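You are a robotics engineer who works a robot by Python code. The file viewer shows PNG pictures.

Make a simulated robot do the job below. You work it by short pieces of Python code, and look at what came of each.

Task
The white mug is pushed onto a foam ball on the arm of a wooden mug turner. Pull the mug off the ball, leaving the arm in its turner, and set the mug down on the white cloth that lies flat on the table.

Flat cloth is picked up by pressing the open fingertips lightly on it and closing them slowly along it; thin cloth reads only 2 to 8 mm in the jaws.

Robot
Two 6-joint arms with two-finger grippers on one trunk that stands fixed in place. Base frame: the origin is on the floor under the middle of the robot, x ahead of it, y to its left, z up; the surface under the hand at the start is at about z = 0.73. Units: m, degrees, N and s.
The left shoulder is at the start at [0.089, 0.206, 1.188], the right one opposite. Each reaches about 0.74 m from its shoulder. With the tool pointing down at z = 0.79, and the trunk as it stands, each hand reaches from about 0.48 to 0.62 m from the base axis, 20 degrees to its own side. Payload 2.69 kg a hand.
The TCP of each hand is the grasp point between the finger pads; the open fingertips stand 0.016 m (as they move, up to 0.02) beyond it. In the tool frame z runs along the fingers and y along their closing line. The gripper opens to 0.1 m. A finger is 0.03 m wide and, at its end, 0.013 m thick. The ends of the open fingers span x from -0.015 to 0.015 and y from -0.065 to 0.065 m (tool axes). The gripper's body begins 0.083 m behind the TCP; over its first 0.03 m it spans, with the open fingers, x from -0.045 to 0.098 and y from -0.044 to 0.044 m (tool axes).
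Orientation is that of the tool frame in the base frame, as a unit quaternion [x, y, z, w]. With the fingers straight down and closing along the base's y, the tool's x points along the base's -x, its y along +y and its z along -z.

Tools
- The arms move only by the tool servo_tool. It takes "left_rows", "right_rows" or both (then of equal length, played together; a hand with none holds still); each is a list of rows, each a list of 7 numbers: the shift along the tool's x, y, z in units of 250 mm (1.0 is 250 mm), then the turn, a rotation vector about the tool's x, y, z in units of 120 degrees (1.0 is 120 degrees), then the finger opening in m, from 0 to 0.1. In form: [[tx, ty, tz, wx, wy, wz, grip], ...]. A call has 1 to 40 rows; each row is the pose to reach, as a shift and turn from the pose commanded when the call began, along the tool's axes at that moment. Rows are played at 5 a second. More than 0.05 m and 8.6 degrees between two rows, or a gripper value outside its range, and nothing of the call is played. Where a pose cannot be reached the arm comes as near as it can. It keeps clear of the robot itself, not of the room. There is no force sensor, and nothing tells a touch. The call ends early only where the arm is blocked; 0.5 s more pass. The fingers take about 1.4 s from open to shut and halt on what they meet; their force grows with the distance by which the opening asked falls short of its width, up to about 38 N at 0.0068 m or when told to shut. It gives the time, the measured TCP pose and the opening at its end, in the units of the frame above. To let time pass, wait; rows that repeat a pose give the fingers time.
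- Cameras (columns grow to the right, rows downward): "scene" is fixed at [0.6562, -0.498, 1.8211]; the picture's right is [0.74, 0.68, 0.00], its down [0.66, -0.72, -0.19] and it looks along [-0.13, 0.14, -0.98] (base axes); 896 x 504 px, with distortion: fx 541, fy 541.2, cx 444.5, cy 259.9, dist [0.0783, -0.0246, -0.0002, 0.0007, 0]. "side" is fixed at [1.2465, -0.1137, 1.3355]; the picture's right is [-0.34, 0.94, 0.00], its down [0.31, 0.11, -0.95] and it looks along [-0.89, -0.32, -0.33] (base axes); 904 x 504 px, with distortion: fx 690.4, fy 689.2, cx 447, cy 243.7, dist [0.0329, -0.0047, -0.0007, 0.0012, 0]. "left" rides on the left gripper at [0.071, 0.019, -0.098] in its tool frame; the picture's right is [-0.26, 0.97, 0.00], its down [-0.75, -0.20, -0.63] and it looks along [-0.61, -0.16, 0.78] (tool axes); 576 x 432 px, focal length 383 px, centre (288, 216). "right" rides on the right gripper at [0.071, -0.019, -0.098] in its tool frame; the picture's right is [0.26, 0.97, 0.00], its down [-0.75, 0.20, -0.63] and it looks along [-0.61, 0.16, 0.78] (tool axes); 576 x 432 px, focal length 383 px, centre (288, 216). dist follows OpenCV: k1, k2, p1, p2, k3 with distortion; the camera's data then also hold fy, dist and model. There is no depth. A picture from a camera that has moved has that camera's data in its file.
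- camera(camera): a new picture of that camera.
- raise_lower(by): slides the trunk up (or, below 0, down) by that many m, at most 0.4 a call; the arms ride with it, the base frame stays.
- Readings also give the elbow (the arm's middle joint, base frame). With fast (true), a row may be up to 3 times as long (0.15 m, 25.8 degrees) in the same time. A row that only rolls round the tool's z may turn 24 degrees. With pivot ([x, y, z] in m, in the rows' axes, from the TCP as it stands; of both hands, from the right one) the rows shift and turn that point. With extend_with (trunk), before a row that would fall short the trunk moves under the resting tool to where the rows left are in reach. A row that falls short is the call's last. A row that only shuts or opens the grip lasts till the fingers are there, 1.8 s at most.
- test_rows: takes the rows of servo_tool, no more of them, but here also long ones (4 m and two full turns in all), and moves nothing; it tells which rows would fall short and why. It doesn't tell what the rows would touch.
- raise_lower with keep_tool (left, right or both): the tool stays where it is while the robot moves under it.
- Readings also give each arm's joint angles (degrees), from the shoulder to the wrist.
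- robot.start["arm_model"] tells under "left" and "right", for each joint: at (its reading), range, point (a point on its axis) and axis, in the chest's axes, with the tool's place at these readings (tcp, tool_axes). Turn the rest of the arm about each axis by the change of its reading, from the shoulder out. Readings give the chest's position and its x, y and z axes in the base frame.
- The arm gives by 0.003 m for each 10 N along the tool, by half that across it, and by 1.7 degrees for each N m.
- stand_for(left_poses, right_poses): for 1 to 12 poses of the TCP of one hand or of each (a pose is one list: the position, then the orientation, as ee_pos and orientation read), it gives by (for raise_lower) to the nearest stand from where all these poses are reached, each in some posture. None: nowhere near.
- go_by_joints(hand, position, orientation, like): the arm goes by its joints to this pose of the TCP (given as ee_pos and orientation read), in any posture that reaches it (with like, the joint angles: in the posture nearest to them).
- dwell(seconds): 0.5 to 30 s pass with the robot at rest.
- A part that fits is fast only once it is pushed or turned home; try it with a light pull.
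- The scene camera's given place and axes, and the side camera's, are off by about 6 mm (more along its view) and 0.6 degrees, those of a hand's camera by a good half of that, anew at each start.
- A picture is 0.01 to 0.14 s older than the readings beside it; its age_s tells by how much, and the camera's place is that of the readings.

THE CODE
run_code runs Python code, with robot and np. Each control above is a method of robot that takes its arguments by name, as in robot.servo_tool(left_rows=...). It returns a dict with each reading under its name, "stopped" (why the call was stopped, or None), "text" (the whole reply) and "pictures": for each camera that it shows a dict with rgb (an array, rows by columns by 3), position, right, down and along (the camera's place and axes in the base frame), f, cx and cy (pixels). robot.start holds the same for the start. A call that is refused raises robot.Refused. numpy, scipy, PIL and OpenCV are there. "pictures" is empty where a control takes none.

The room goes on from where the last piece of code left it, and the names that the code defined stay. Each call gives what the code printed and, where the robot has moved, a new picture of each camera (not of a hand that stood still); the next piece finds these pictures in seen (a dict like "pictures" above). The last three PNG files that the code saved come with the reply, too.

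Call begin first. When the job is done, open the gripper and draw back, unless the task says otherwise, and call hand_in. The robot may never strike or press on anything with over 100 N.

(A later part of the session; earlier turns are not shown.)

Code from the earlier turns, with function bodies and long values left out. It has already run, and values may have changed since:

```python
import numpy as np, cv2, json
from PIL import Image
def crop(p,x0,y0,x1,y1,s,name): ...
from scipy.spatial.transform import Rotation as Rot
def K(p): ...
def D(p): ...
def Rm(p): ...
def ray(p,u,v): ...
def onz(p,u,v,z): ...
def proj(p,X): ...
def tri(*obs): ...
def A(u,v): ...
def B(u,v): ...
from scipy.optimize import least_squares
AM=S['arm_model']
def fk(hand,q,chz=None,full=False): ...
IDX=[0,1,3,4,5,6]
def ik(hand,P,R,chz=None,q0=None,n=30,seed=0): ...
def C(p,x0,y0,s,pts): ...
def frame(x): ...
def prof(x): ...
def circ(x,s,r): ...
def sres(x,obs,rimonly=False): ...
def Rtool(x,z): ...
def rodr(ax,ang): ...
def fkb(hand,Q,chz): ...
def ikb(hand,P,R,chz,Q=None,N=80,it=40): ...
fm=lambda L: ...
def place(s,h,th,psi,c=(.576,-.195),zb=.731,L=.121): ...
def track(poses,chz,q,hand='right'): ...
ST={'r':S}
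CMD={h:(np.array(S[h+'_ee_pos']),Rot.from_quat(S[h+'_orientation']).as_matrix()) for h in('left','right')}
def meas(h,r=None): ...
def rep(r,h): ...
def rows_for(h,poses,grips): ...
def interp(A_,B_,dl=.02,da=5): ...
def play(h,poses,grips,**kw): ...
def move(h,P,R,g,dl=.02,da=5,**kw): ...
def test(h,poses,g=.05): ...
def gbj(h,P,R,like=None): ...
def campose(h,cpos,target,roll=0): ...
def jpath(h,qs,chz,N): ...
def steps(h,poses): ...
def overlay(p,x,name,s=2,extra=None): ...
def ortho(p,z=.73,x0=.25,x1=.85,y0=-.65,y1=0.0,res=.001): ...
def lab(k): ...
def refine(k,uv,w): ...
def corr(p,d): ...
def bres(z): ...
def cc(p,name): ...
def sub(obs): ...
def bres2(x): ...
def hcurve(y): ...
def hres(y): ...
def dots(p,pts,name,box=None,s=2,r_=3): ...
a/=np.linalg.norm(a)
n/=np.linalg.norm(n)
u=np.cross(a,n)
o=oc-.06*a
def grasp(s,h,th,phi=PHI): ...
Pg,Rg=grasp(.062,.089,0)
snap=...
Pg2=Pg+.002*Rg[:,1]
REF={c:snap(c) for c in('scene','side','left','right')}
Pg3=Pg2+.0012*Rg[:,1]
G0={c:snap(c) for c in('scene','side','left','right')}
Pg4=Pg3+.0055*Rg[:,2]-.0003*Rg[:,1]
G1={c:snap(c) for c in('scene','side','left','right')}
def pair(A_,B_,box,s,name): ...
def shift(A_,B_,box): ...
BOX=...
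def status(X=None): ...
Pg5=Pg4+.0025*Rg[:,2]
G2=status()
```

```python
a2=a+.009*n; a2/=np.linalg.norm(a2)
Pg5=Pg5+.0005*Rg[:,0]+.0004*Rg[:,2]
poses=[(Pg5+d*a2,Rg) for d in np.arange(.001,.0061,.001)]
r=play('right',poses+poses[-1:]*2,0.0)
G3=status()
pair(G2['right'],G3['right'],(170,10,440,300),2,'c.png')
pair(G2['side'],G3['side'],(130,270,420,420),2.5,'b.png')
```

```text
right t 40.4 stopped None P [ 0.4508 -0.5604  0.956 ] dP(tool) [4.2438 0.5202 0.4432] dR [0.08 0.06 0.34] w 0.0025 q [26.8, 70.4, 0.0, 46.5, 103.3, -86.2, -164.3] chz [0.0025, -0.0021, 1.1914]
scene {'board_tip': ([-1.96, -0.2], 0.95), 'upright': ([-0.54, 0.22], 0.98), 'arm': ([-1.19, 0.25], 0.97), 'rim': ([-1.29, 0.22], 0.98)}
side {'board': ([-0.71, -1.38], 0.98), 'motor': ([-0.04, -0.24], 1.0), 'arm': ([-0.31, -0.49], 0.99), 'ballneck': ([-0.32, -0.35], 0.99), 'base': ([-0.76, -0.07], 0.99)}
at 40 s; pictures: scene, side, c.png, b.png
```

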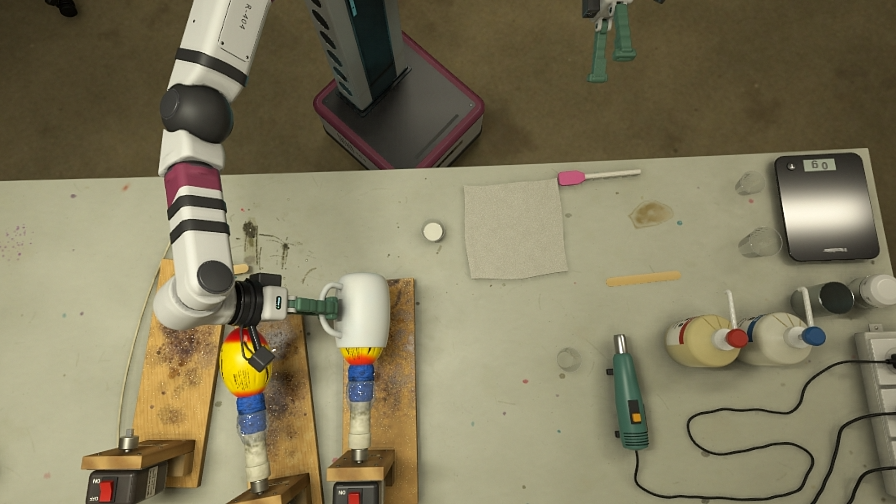

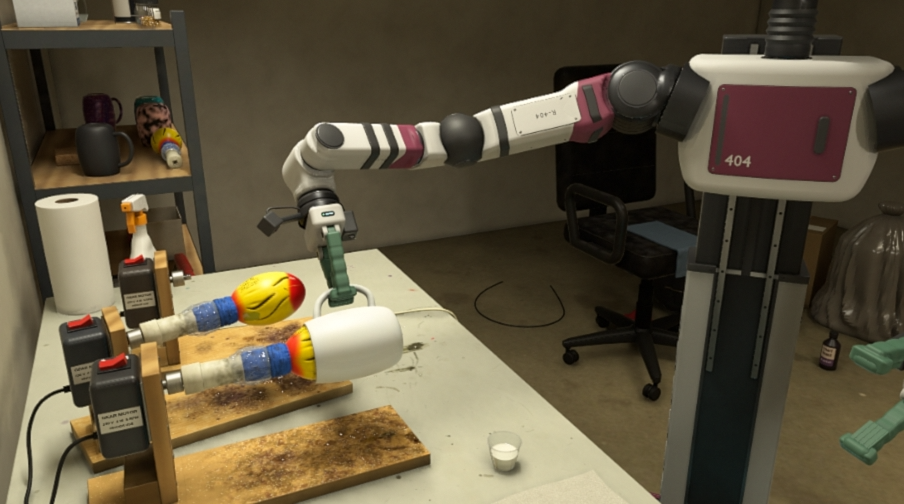

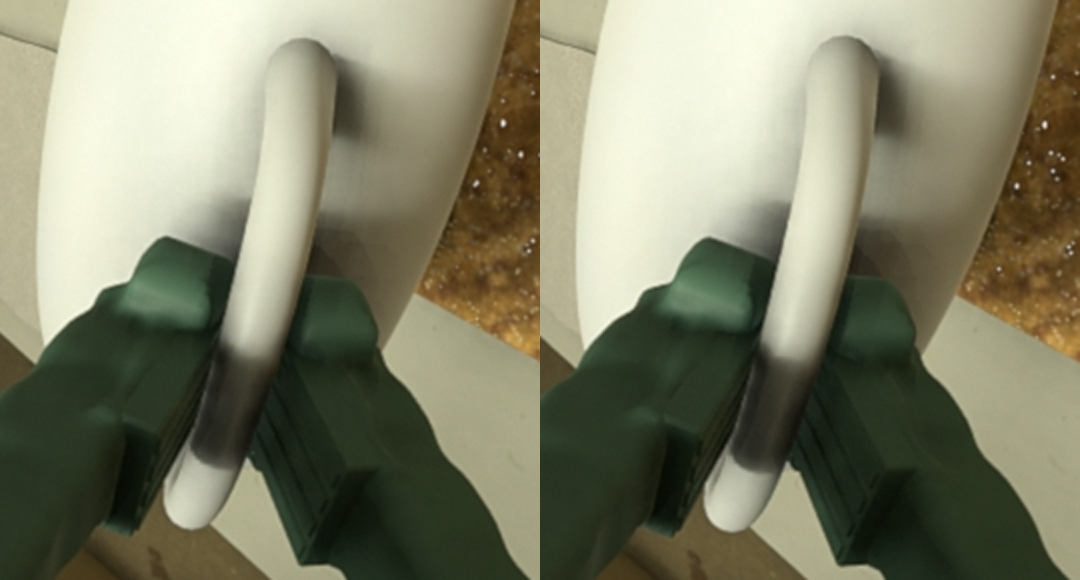

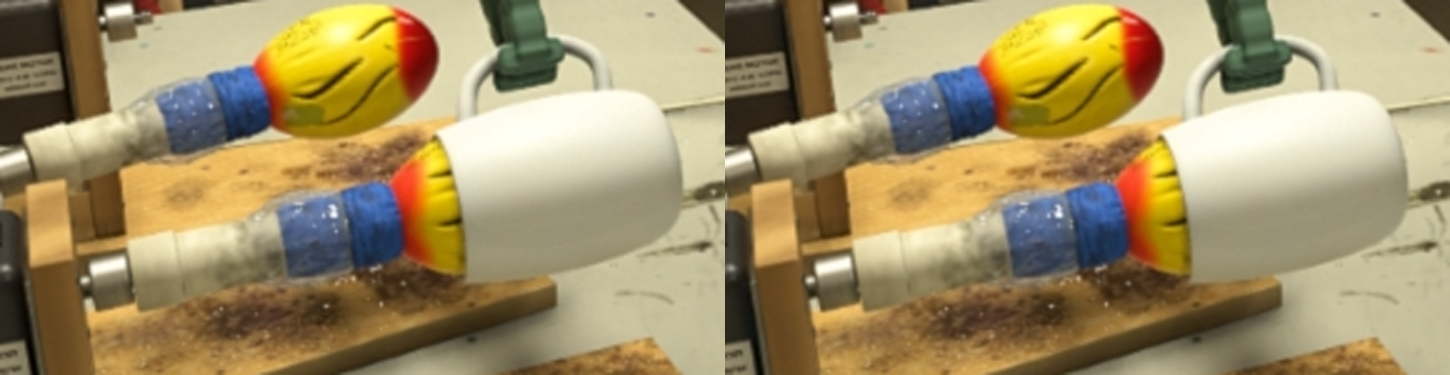

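```python
poses=[(Pg5+d*a2,Rg) for d in np.arange(.007,.0091,.001)]
r=play('right',poses+poses[-1:]*2,0.0)
G4=status()
pair(G2['right'],G4['right'],(170,10,440,300),2,'c.png')
pair(G2['side'],G4['side'],(130,270,420,420),2.5,'b.png')
```

```text
right t 41.5 stopped None P [ 0.4502 -0.5595  0.9555] dP(tool) [6.1885 0.735  0.9639] dR [0.12 0.07 0.38] w 0.0014 q [25.0, 71.0, 0.0, 48.8, 104.5, -85.3, -163.2] chz [0.0027, -0.002, 1.1914]
scene {'board_tip': ([-1.92, -1.29], 0.94), 'upright': ([-1.02, -1.34], 0.98), 'arm': ([-1.48, -1.28], 0.97), 'rim': ([-1.44, -1.3], 0.97)}
side {'board': ([0.77, -1.79], 0.99), 'motor': ([2.03, -1.03], 0.99), 'arm': ([1.37, -1.05], 0.99), 'ballneck': ([0.84, -0.62], 0.98), 'base': ([0.68, -0.32], 0.99)}
at 42 s; pictures: scene, side, c.png, b.png
```

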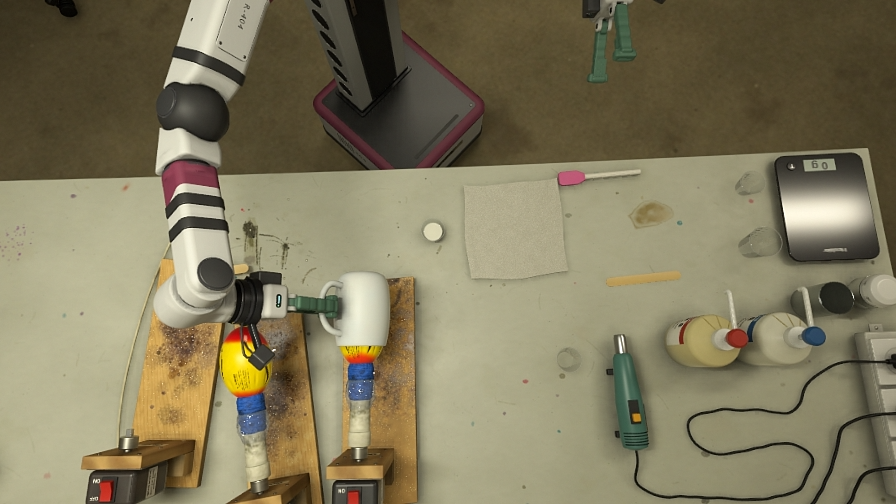

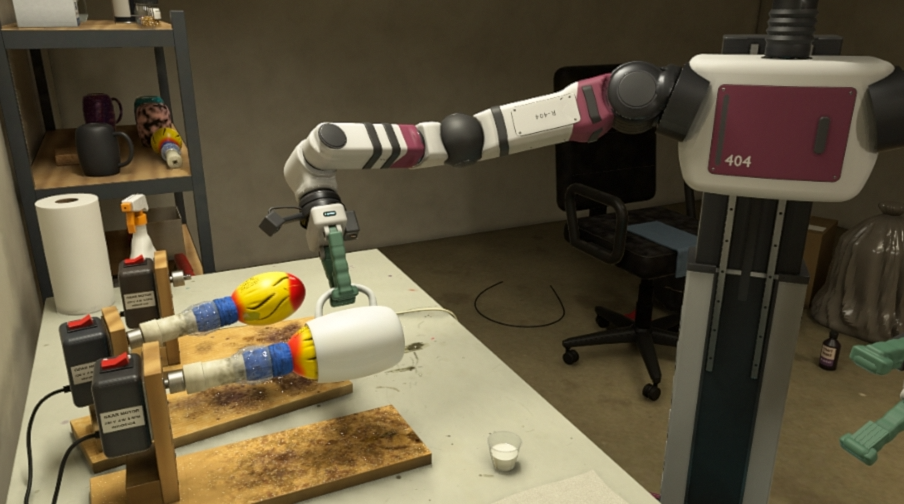

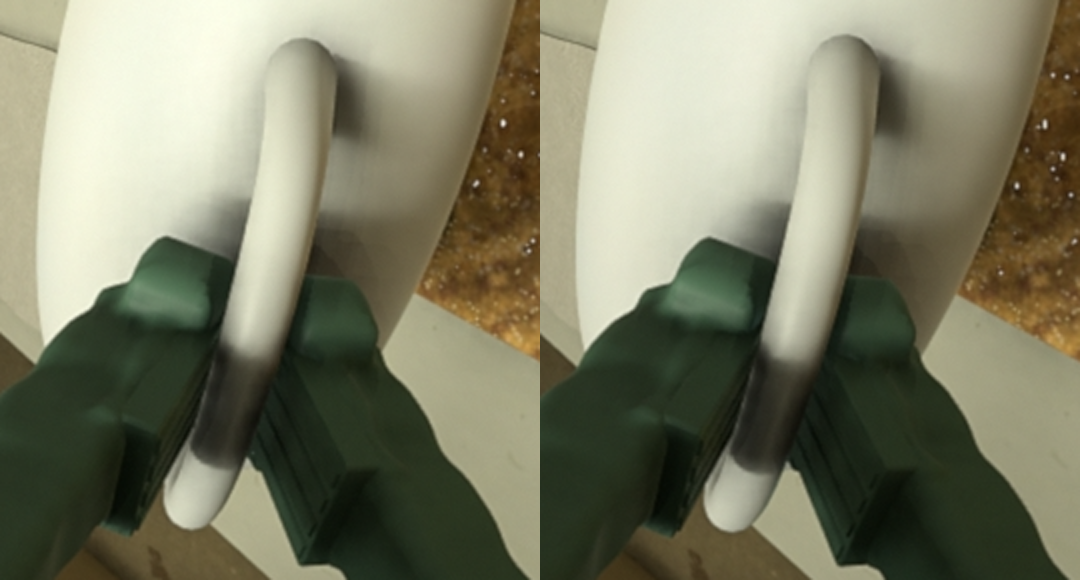

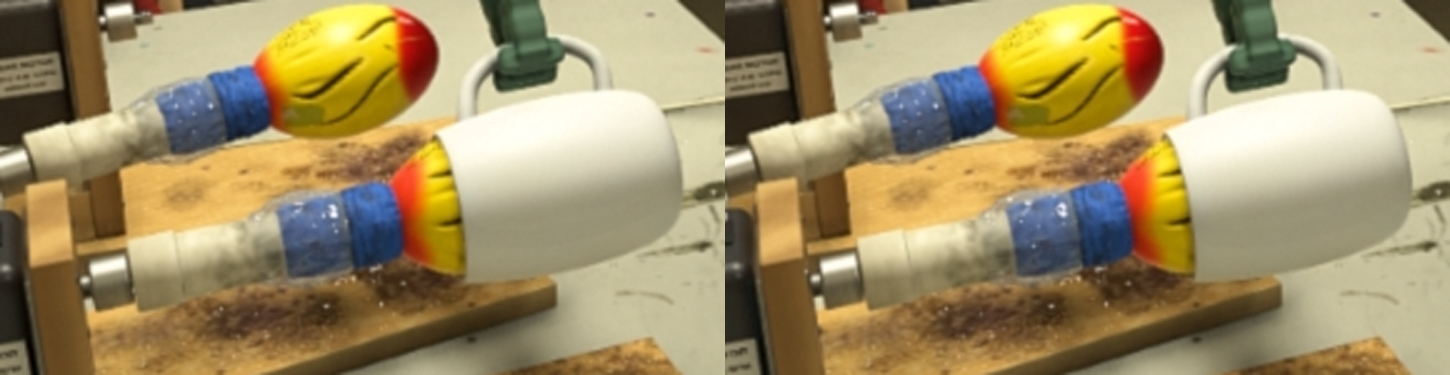

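```python
oax=o+.06*a+.0028*n   # a point on the axis now
sgn=np.sign(np.cross(u,n)@a)
def tw(d,ang,base=None):
    P,R=base or (Pg5,Rg); Q=Rot.from_rotvec(sgn*a2*np.radians(ang)).as_matrix()
    return oax+Q@(P-oax)+d*a2,Q@R
poses=[tw(.009,g) for g in np.arange(1,6.1,1)]
print(test('right',poses+[tw(.009,g) for g in (9,12,15)],0.))
r=play('right',poses+poses[-1:]*2,0.0)
G5=status()
pair(G4['right'],G5['right'],(170,10,440,300),2,'c.png')
pair(G4['side'],G5['side'],(130,270,420,420),2.5,'b.png')
pair(G4['scene'],G5['scene'],(300,260,430,470),4,'a.png')
```

```text
right hand would fall short: row 7, 8, 9 (row 7: joint 6 at its end (1 is at the shoulder); short by 0.004 m and 2.0 degrees; the last pose is in reach with the trunk moved by -0.1 m; with extend_with the robot looks for a place from which the rows are in reach)
right t 43.2 stopped None P [ 0.4465 -0.5601  0.9496] dP(tool) [ 4.1539 -0.8409  2.6172] dR [-0.11  0.23  0.36] w 0.0002 q [27.0, 70.0, 0.0, 39.6, 109.0, -86.8, -171.1] chz [0.0033, -0.0017, 1.1927]
scene {'board_tip': ([-2.1, -1.64], 0.95), 'upright': ([-1.22, -2.02], 0.98), 'arm': ([-1.77, -1.84], 0.97), 'rim': ([-2.9, -1.9], 0.97)}
side {'board': ([1.33, -2.03], 0.98), 'motor': ([2.76, -1.31], 0.99), 'arm': ([1.98, -1.48], 0.99), 'ballneck': ([1.45, -1.05], 0.97), 'base': ([1.17, -0.41], 0.99)}
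at 43 s; pictures: scene, right, side, c.png, b.png, a.png
```

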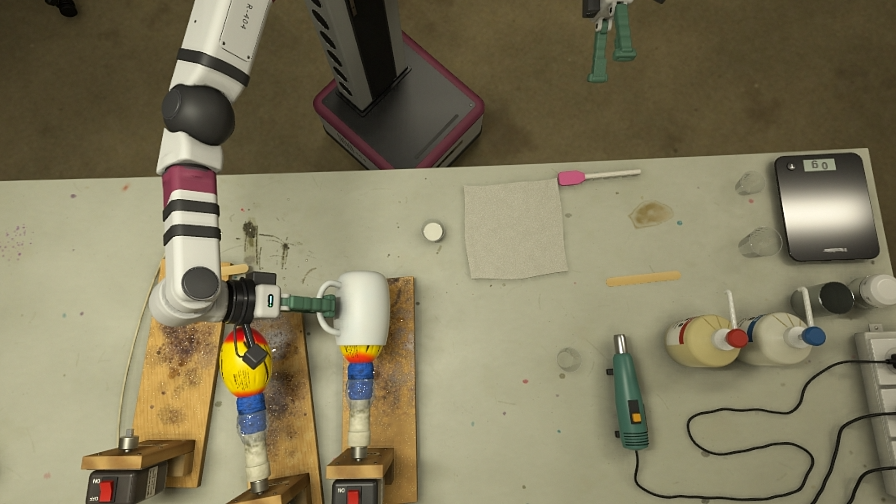

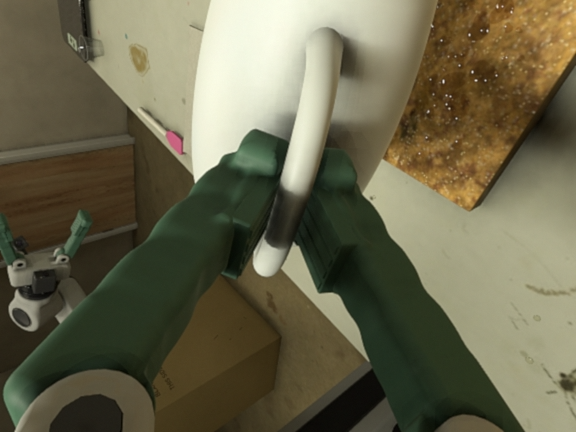

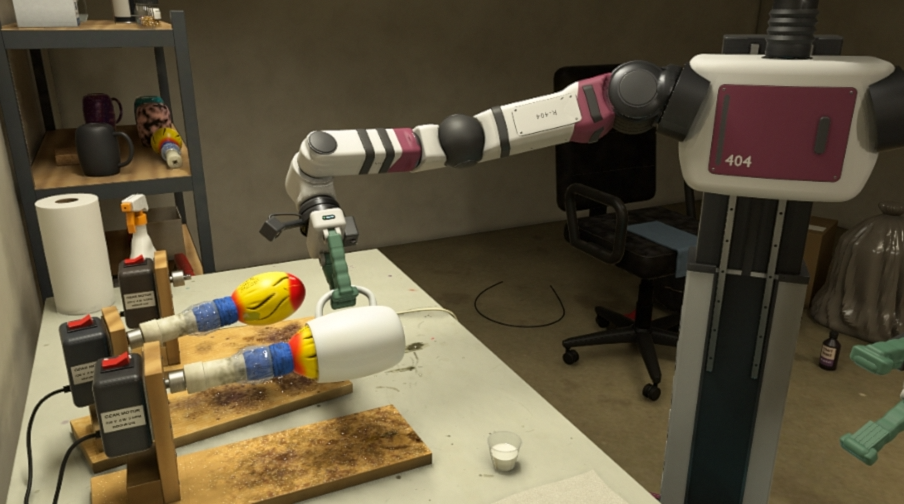

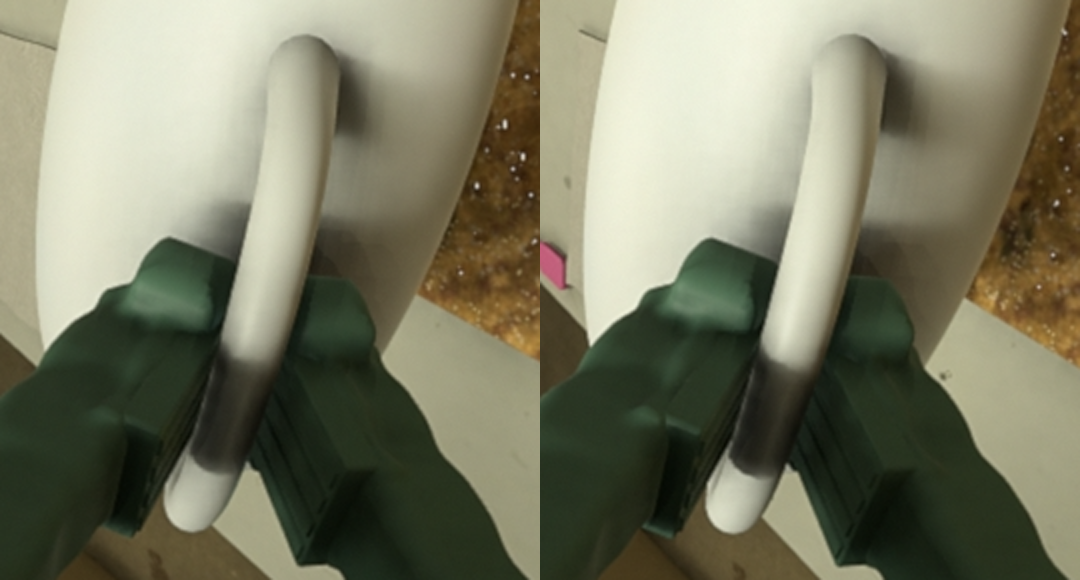

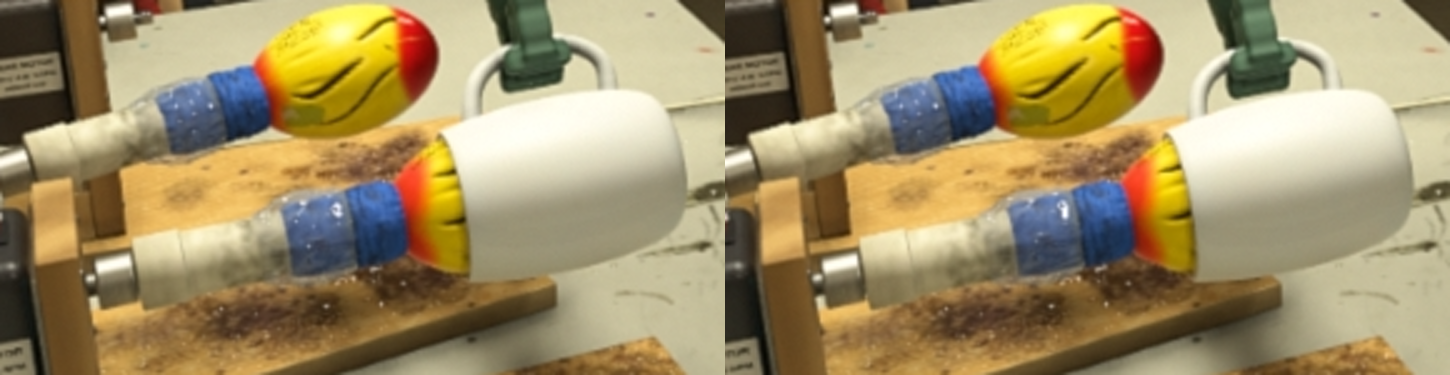

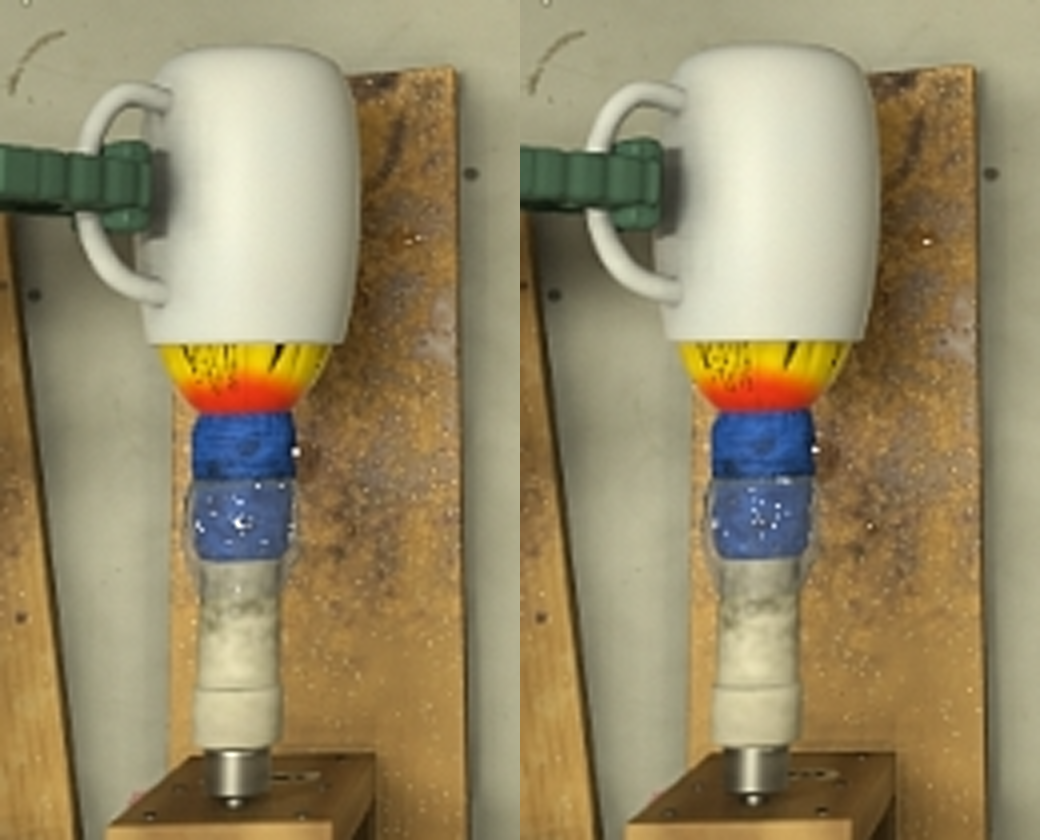

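```python
poses=[tw(.009-.0012*k,6-1.2*k) for k in range(1,6)]
r=play('right',poses+poses[-1:]*2,0.0)
G6=status()
# left fingertip reach: max advance along direction to the board, at given tip height
from scipy.optimize import minimize
loL=np.array(AM['left']['range'])[IDX,0]; hiL=np.array(AM['left']['range'])[IDX,1]
b1=np.array([.4971,-.4097,.75]); ah=np.array([a[0],a[1],0]); ah/=np.linalg.norm(ah)
def leftreach(chz,target):
    best=None; rng=np.random.default_rng(1)
    def f(x):
        p,R,_,_=fkb('left',x[None,:6],chz); return np.r_[(p[0]+.016*R[0][:,2]-(target+x[6]*ah))*100,x[6]]
    for k in range(6):
        x0=np.r_[rng.uniform(40,130),-15,rng.uniform(10,50),rng.uniform(-150,150),rng.uniform(-30,30),0,.1]
        s=least_squares(f,x0,bounds=(np.r_[loL+1,-.3],np.r_[hiL-1,.5]),x_scale=[50]*6+[.1],max_nfev=80)
        if best is None or s.cost<best.cost: best=s
    p,R,ps,_=fkb('left',best.x[None,:6],chz); return best.x,R[0][:,2],ps[0,2],ps[0,4]
for chz in [1.19,1.1,1.0,.9,.8]:
    x,z,el,wr=leftreach(chz,b1+.02*n-[0,0,.005]); print(chz,'drag needed',x[6].round(3),x[:6].round(),z,el,wr)
for chz in [1.19,1.1,1.0,.9]:
    x,z,el,wr=leftreach(chz,o+.09*a); print('mug',chz,'drag needed',x[6].round(3),x[:6].round(),z,el,wr)
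```

```text
right t 44.7 stopped None P [ 0.4495 -0.5586  0.9554] dP(tool) [-0.9436  0.7807  1.0925] dR [ 0.07 -0.12  0.18] w 0.0002 q [27.8, 69.9, 0.0, 45.0, 102.4, -87.0, -165.0] chz [-0.0007, 0.0017, 1.1912]
scene {'board_tip': ([-2.75, -1.59], 0.94), 'upright': ([-1.4, -1.73], 0.98), 'arm': ([-2.07, -1.65], 0.97), 'rim': ([-2.04, -1.65], 0.97)}
side {'board': ([0.85, -2.53], 0.98), 'motor': ([2.59, -1.35], 0.99), 'arm': ([1.68, -1.46], 0.99), 'ballneck': ([1.24, -0.99], 0.96), 'base': ([0.7, -0.4], 0.98)}
1.19 drag needed 0.263 [ 33. -22.   6. 103. -59. 132.] [ 0.1184 -0.9923 -0.036 ] [0.2262 0.0885 0.9758] [ 0.2754 -0.0132  0.753 ]
1.1 drag needed 0.253 [ 45. -22.   3. 103. -76.  70.] [-0.1269 -0.9751  0.182 ] [0.2604 0.0782 0.9193] [ 0.3369 -0.0247  0.7049]
1.0 drag needed 0.293 [  55.  -22.    3.  104. -101.  109.] [-0.4907 -0.7692  0.4093] [0.2844 0.0674 0.854 ] [ 0.3893 -0.0403  0.6546]
0.9 drag needed 0.23 [ 82. -22.   3. 104. -97. 128.] [-0.6772 -0.7262  0.1184] [0.3135 0.0353 0.858 ] [ 0.4787 -0.0912  0.7198]
0.8 drag needed 0.113 [103. -22.   4. 103. -70. 126.] [-0.3772 -0.9181 -0.1214] [0.2996 0.0093 0.8423] [ 0.4882 -0.1386  0.7719]
mug 1.19 drag needed 0.471 [  21.  -22.    3.  106. -114.  169.] [-0.1089 -0.6643  0.7395] [0.184  0.0969 0.9488] [ 0.183  -0.0032  0.72  ]
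mug 1.1 drag needed 0.315 [  69.  -22.    3.  104. -101.  114.] [-0.6323 -0.7213  0.2828] [0.3059 0.0512 1.0066] [ 0.446  -0.0654  0.8358]
mug 1.0 drag needed 0.257 [ 99. -22.   3. 104. -95. 152.] [-0.7169 -0.6916 -0.0876] [0.3049 0.0143 1.026 ] [ 0.4907 -0.1277  0.9381]
mug 0.9 drag needed 0.263 [120. -22.   3. 104. -96. 146.] [-0.7173 -0.6076 -0.3409] [ 0.2663 -0.0093  1.0023] [ 0.4549 -0.1716  0.9802]
at 45 s; pictures: scene, right, side
```

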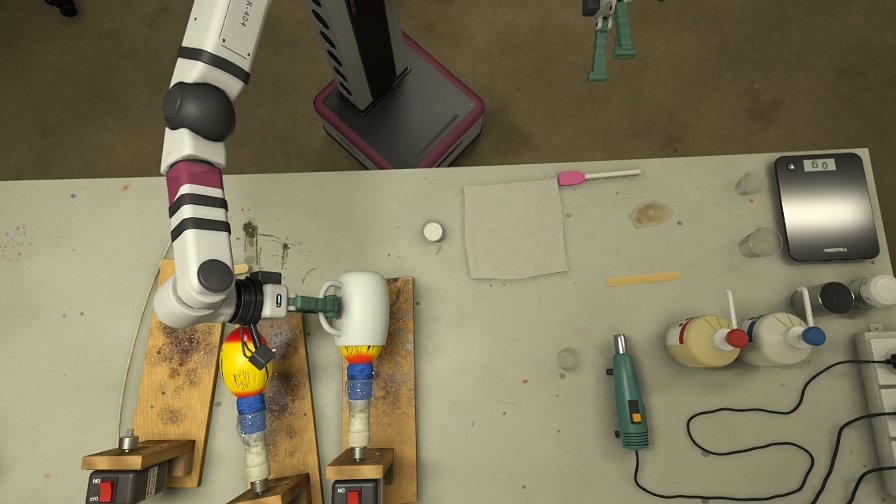

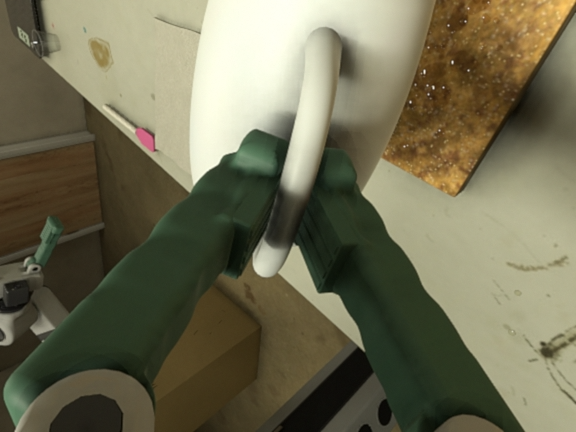

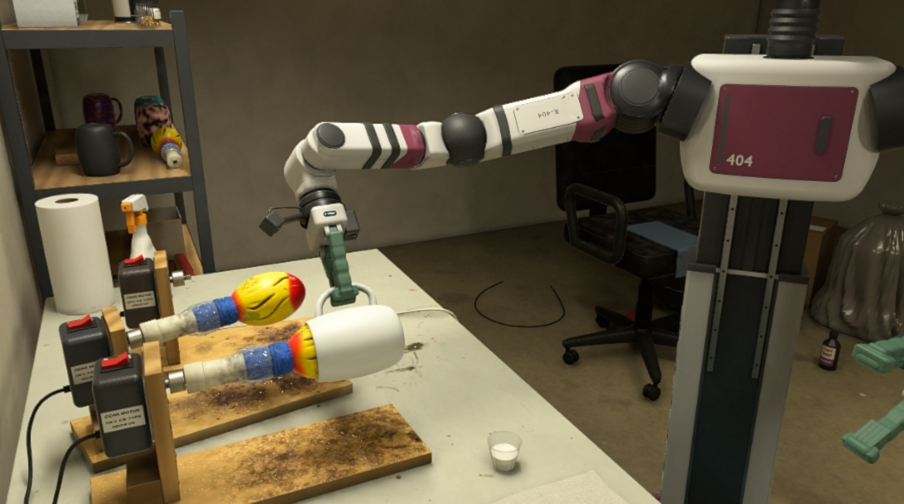

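```python
rng=np.random.default_rng(0)
N=150000
Q=np.c_[rng.uniform(0,170,N),rng.uniform(-23,-15,N),rng.uniform(2,70,N),rng.uniform(-164,164,N),rng.uniform(-115,115,N),np.zeros(N)]
p,R_,ps,_=fkb('left',Q,0.); tip=p+.016*R_[:,:,2]
def best(target,chz,zmin=True):
    d=tip+[0,0,chz]-target; al=d@ah; lat=np.linalg.norm(d-np.outer(al,ah),axis=1)
    ok=(lat<.02)&(R_[:,2,2]<-.2 if zmin else True)
    if not ok.any(): return None
    i=np.where(ok)[0][np.argmin(al[ok])]; return round(float(al[i]),3),Q[i].round(),R_[i,:,2].round(2),(ps[i,4]+[0,0,chz]).round(2)
for chz in [1.19,1.1,1.05,1.0,.95,.9,.85,.8]:
    print(chz,'board',best(b1+.02*n,chz),'\n      mug',best(o+.09*a,chz,False))
```

```text
1.19 board (0.244, array([  31.,  -23.,    8., -108.,   54.,    0.]), array([-0.15, -0.92, -0.35]), array([ 0.36, -0.03,  0.82])) 
      mug None
1.1 board (0.252, array([  43.,  -23.,   22., -128.,   80.,    0.]), array([-0.5 , -0.75, -0.43]), array([ 0.43, -0.07,  0.84])) 
      mug None
1.05 board (0.214, array([  54.,  -23.,   11., -113.,   77.,    0.]), array([-0.48, -0.82, -0.32]), array([ 0.45, -0.08,  0.82])) 
      mug None
1.0 board (0.231, array([  61.,  -23.,    3., -107.,   85.,    0.]), array([-0.6 , -0.76, -0.24]), array([ 0.46, -0.09,  0.79])) 
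      mug None
0.95 board (0.275, array([  64.,  -23.,   25., -117.,  108.,    0.]), array([-0.78, -0.5 , -0.37]), array([ 0.48, -0.1 ,  0.84])) 
      mug None
0.9 board (0.198, array([  74.,  -22.,   17., -109.,   90.,    0.]), array([-0.59, -0.71, -0.39]), array([ 0.49, -0.11,  0.83])) 
      mug (0.202, array([ 117.,  -23.,    9., -114.,   80.,    0.]), array([-0.19, -0.65, -0.73]), array([ 0.38, -0.21,  1.07]))
0.85 board (0.144, array([ 101.,  -23.,    7., -122.,   79.,    0.]), array([-0.24, -0.6 , -0.77]), array([ 0.45, -0.18,  0.91])) 
      mug (0.139, array([114., -23.,  10., 110., -59.,   0.]), array([-0.31, -0.95, -0.  ]), array([ 0.45, -0.18,  0.91]))
0.8 board (0.098, array([ 107.,  -22.,    4., -113.,   66.,    0.]), array([-0.1 , -0.77, -0.63]), array([ 0.44, -0.18,  0.89])) 
      mug (0.11, array([ 122.,  -22.,   12., -122.,   49.,    0.]), array([ 0.27, -0.88, -0.4 ]), array([ 0.35, -0.21,  1.  ]))
at 45 s; pictures: none, as the robot has not moved
```

```python
qn=np.array(ST['r']['right_joint angles'])[IDX]
for chz in [1.15,1.19,1.23,1.27]:
    poses=[tw(.003,-g) for g in range(0,51,5)]
    T=track(poses,chz,qn)
    P45,R45=tw(.003,-45)
    T2=track([(P45+d*a2,R45) for d in np.arange(0,.131,.01)],chz,T[9][0])
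    print(chz,''.join('.' if e<5e-4 else 'X' for q,e in T),fm([T[9][0]]),''.join('.' if e<5e-4 else 'X' for q,e in T2),fm([T2[-1][0]]),'all',fm(ikb('right',P45,R45,chz)))
print(P45,R45)
```

```text
1.15 ........XXX [[56, 51, 52, 37, -115, -148]] XXXXXXXXXXXXXX [[27, 67, 112, 82, -115, -101]] all [[60, 61, 29, -146, 107, 12]]
1.19 ........... [[51, 49, 52, 38, -113, -148]] .XXXXXXXXXXXXX [[22, 62, 112, 74, -115, -104]] all [[55, 59, 29, -144, 102, 12], [51, 49, 52, 38, -113, -148]]
1.23 X.......... [[49, 47, 49, 36, -107, -149]] ....XXXXXXXXXX [[19, 56, 110, 65, -115, -109]] all [[53, 57, 26, -143, 97, 11], [49, 47, 49, 36, -107, -149]]
1.27 XXXXXXXXXXX [[72, 43, 2, 24, -77, -166]] XXXXXXXXXXXXXX [[92, 41, 2, 16, -83, -166]] all [[52, 54, 18, -144, 89, 9], [48, 44, 43, 34, -100, -151]]
[ 0.4903 -0.5212  0.9798] [[ 0.6899 -0.7237 -0.0175]
 [-0.7237 -0.6901  0.0035]
 [-0.0146  0.0102 -0.9998]]
at 45 s; pictures: none, as the robot has not moved
```

```python
for g in [45,40,35,30,25]:
  for chz in [1.19,1.22,1.25,1.28]:
    Pq,Rq=tw(.003,-g); Pq=Pq-.008*Rq[:,2]; s_=''
    for q in ikb('right',Pq,Rq,chz):
        T2=track([(Pq+d*a2,Rq) for d in np.arange(0,.121,.01)],chz,q)
        s_+=' | '+''.join('.' if e<5e-4 else 'X' for _,e in T2)+str(fm([q,T2[6][0]]))
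    print(g,chz,s_)
```

```text
45 1.19  | .............[[56, 60, 29, -144, 103, 12], [38, 63, 61, -127, 113, 30]] | .XXXXXXXXXXXX[[52, 50, 52, 38, -114, -148], [35, 55, 87, 57, -115, -125]]
45 1.22  | .............[[54, 58, 27, -143, 99, 12], [35, 62, 60, -128, 109, 30]] | ...XXXXXXXXXX[[50, 48, 51, 37, -110, -148], [33, 53, 85, 54, -115, -127]]
45 1.25  | .............[[52, 56, 24, -144, 94, 11], [33, 59, 59, -129, 105, 29]] | ......XXXXXXX[[48, 46, 48, 36, -105, -150], [30, 50, 83, 50, -115, -129]]
45 1.28  | .............[[53, 54, 17, -145, 88, 8], [31, 57, 57, -131, 101, 28]] | ...........XX[[48, 44, 42, 34, -100, -152], [29, 47, 80, 46, -112, -132]]
40 1.19  | .............[[53, 62, 30, -136, 102, 11], [34, 67, 61, -118, 108, 30]] | ...XXXXX.....[[48, 54, 56, 47, -112, -146], [31, 61, 89, 66, -115, -123]]
40 1.22  | .............[[50, 60, 29, -136, 98, 11], [31, 65, 61, -119, 104, 30]] | .............[[46, 52, 55, 46, -108, -147], [28, 58, 88, 63, -113, -125]]
40 1.25  | .............[[49, 58, 26, -136, 93, 9], [29, 62, 59, -121, 101, 29]] | .............[[44, 50, 52, 44, -104, -148], [26, 55, 86, 59, -110, -128]]
40 1.28  | .............[[49, 56, 20, -136, 88, 7], [28, 60, 57, -123, 97, 27]] | .............[[43, 48, 48, 42, -99, -151], [25, 51, 83, 55, -107, -130]]
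35 1.19  | .............[[49, 64, 30, -128, 100, 10], [30, 70, 61, -110, 103, 30]] | .............[[44, 57, 59, 56, -109, -144], [26, 66, 90, 75, -108, -123]]
35 1.22  | .............[[47, 62, 29, -128, 96, 9], [27, 67, 60, -111, 99, 29]] | .............[[42, 56, 58, 55, -106, -145], [24, 63, 89, 71, -105, -125]]
35 1.25  | .............[[45, 60, 26, -128, 92, 7], [25, 65, 59, -113, 96, 27]] | .............[[40, 53, 55, 53, -102, -147], [22, 60, 88, 67, -103, -127]]
35 1.28  | .............[[45, 58, 20, -129, 87, 4], [24, 62, 57, -115, 92, 25]] | .............[[40, 51, 51, 51, -97, -150], [21, 56, 85, 63, -100, -130]]
30 1.19  | .............[[46, 66, 30, -121, 98, 8], [25, 72, 60, -102, 98, 28]] | .............[[40, 61, 61, 64, -105, -144], [21, 71, 91, 82, -99, -124]]
30 1.22  | .............[[44, 64, 28, -120, 94, 7], [23, 70, 60, -104, 94, 26]] | .............[[38, 59, 60, 63, -102, -145], [19, 68, 90, 78, -97, -126]]
30 1.25  | .............[[42, 62, 25, -121, 90, 5], [21, 67, 58, -105, 91, 25]] | .............[[37, 57, 57, 61, -98, -148], [17, 64, 88, 74, -95, -128]]
30 1.28  | .............[[43, 60, 19, -122, 85, 1], [20, 64, 56, -108, 88, 22]] | .............[[36, 54, 52, 58, -94, -151], [17, 60, 86, 70, -93, -131]]
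25 1.19  | .............[[43, 68, 28, -113, 96, 6], [20, 74, 60, -94, 92, 25]] | .............[[37, 64, 62, 72, -101, -144], [16, 76, 91, 90, -90, -126]]
25 1.22  | .............[[41, 65, 26, -113, 92, 4], [18, 71, 59, -96, 89, 23]] | .............[[35, 62, 60, 71, -98, -146], [14, 72, 90, 86, -89, -128]]
25 1.25  | .............[[40, 63, 22, -114, 88, 1], [17, 68, 57, -98, 87, 21]] | .............[[34, 59, 57, 68, -95, -149], [13, 68, 88, 81, -88, -130]]
25 1.28  | .............[[41, 60, 15, -115, 84, -4], [17, 65, 54, -100, 84, 19]] | .............[[34, 56, 52, 66, -91, -153], [13, 63, 85, 77, -87, -133]]
at 45 s; pictures: none, as the robot has not moved
```

```python
oax=o+.06*a+.0035*n
Pb,Rb=CMD['right']
poses=[tw(0,-g,(Pb,Rb)) for g in np.arange(1.5,18.1,1.5)]
t=test('right',poses,0.); print(t)
r=play('right',poses+poses[-1:]*2,0.0)
G7=status()
pair(G6['right'],G7['right'],(170,10,440,300),2,'c.png')
pair(G6['side'],G7['side'],(130,260,420,420),2.5,'b.png')
pair(G6['scene'],G7['scene'],(300,260,430,470),4,'a.png')
```

```text
every row is in reach
right t 47.7 stopped None P [ 0.4644 -0.5459  0.9692] dP(tool) [-0.0224  0.8751  1.5445] dR [ 0.01 -0.14 -0.  ] w 0.0001 q [31.4, 67.0, 0.0, 60.7, 81.8, -94.0, -147.3] chz [0.0005, -0.0007, 1.1918]
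scene {'board_tip': ([-4.53, -1.39], 0.94), 'upright': ([-1.79, -1.1], 0.98), 'arm': ([-3.02, -0.93], 0.92), 'rim': ([2.13, -1.06], 0.9)}
side {'board': ([-0.47, -3.39], 0.92), 'motor': ([1.94, -1.42], 0.98), 'arm': ([0.79, -1.84], 0.96), 'ballneck': ([0.58, -1.03], 0.89), 'base': ([-1.67, -0.51], 0.85)}
at 48 s; pictures: scene, right, side, c.png, b.png, a.png
```

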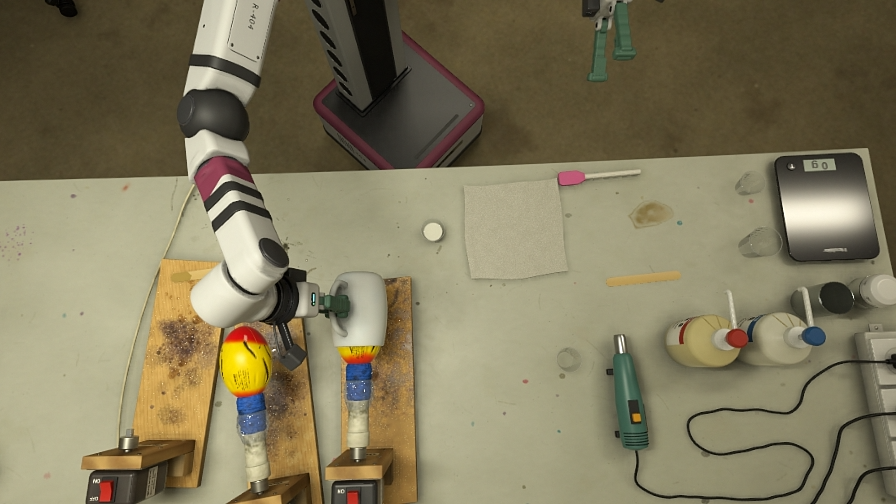

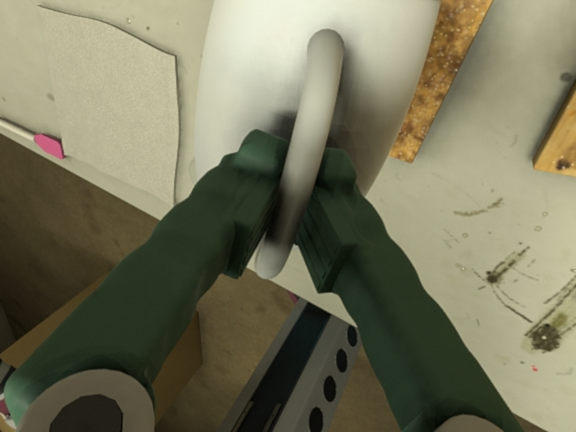

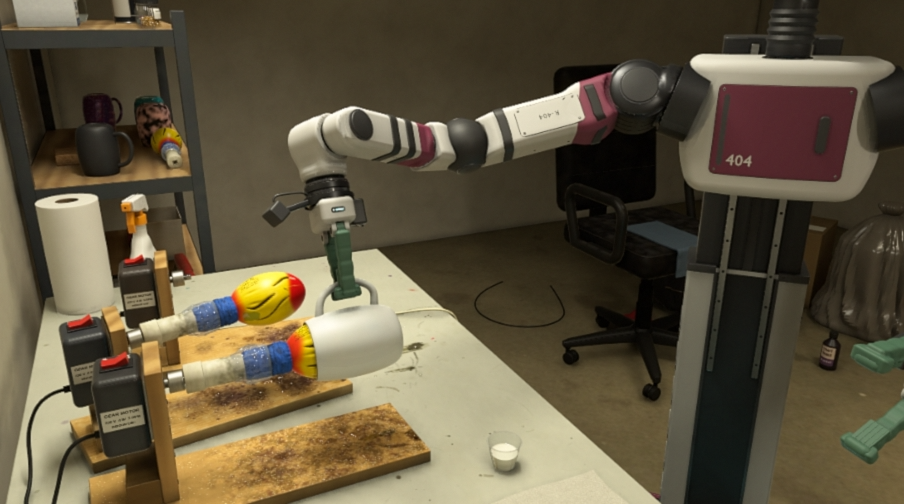

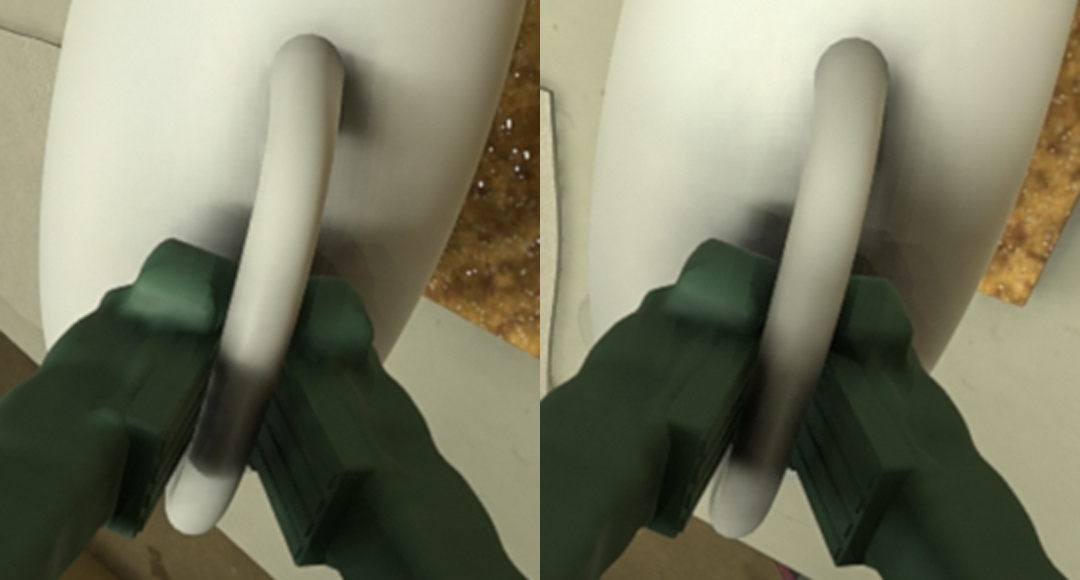

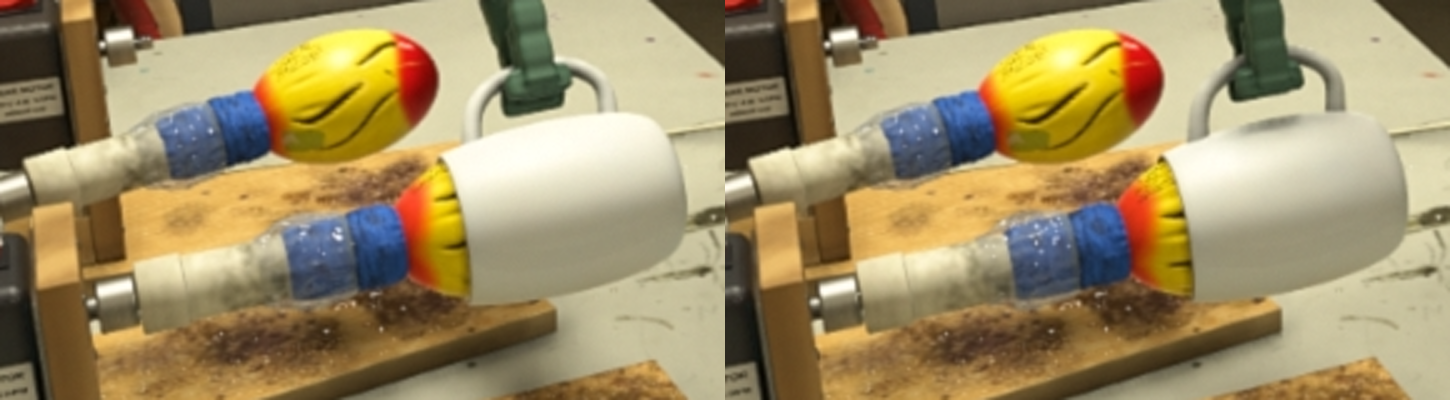

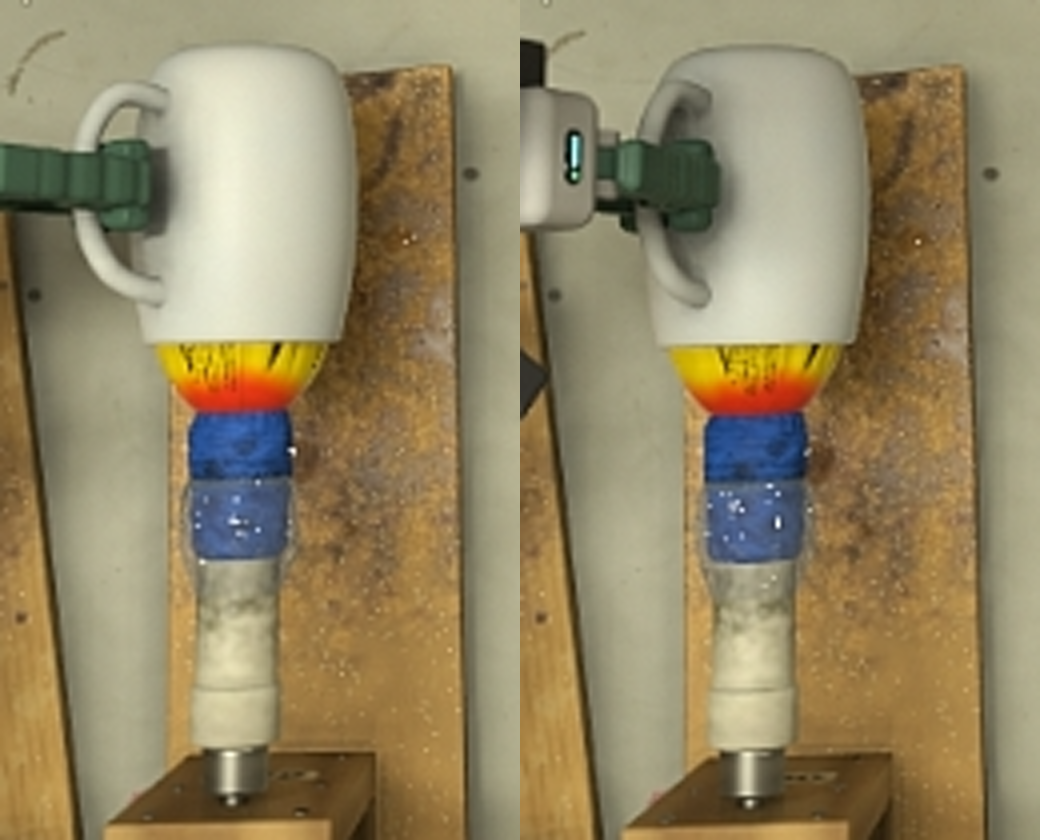

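```python
oax=o+.06*a+.005*n
Pb,Rb=CMD['right']
poses=[]
for k in range(1,15):
    P,R=tw(0,-22*k/14,(Pb,Rb)); poses.append((P+(k/14)*(.0015*R[:,2]-.002*n),R))
t=test('right',poses,0.); print(t)
r=play('right',poses+poses[-1:]*2,0.0)
G8=status()
r=play('right',[CMD['right']],0.026)
P,R=CMD['right']
r=move('right',P-.012*R[:,2],R,.026,dl=.004)
G9=status()
pair(G8['right'],G9['right'],(170,10,440,300),2,'c.png')
pair(G8['side'],G9['side'],(130,260,420,420),2.5,'b.png')
```

```text
every row is in reach
right t 51.3 stopped None P [ 0.4872 -0.5252  0.9736] dP(tool) [0.7881 0.2832 3.3616] dR [ 0.03 -0.4   0.15] w 0.0001 q [47.3, 52.4, 0.0, 55.7, 46.2, -110.8, -145.6] chz [0.0006, -0.0005, 1.1918]
scene {'board_tip': ([-2.72, -0.99], 0.84), 'upright': ([-1.33, -0.79], 0.98), 'arm': ([-1.91, -0.7], 0.92), 'rim': ([4.49, -1.07], 0.76)}
side {'board': ([-0.13, -1.75], 0.77), 'motor': ([1.39, -1.04], 0.99), 'arm': ([0.61, -0.97], 0.96), 'ballneck': ([0.44, -1.13], 0.89), 'base': ([-1.76, -10.97], 0.66)}
right t 52.3 stopped None P [ 0.4884 -0.5254  0.9785] dP(tool) [ 1.6859 -0.8238 -1.4818] dR [-0.    0.11  0.23] w 0.0262 q [47.5, 52.5, 0.0, 55.9, 46.0, -110.7, -145.6] chz [0.0004, -0.0014, 1.1928]
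right t 53.1 stopped None P [ 0.4866 -0.5249  0.9891] dP(tool) [-0.0786 -0.6818 -0.0986] dR [-0.    0.11  0.23] w 0.0262 q [48.4, 53.3, 0.0, 56.6, 46.6, -112.3, -145.2] chz [0.0, -0.001, 1.1928]
scene {'board_tip': ([-2.76, -0.94], 0.84), 'upright': ([-1.32, -0.79], 0.98), 'arm': ([-1.89, -0.72], 0.92), 'rim': ([3.51, -0.88], 0.78)}
side {'board': ([-0.12, -1.76], 0.77), 'motor': ([1.37, -1.04], 0.99), 'arm': ([0.61, -0.91], 0.96), 'ballneck': ([0.4, -1.01], 0.88), 'base': ([-0.56, -0.77], 0.7)}
at 53 s; pictures: scene, right, side, c.png, b.png
```

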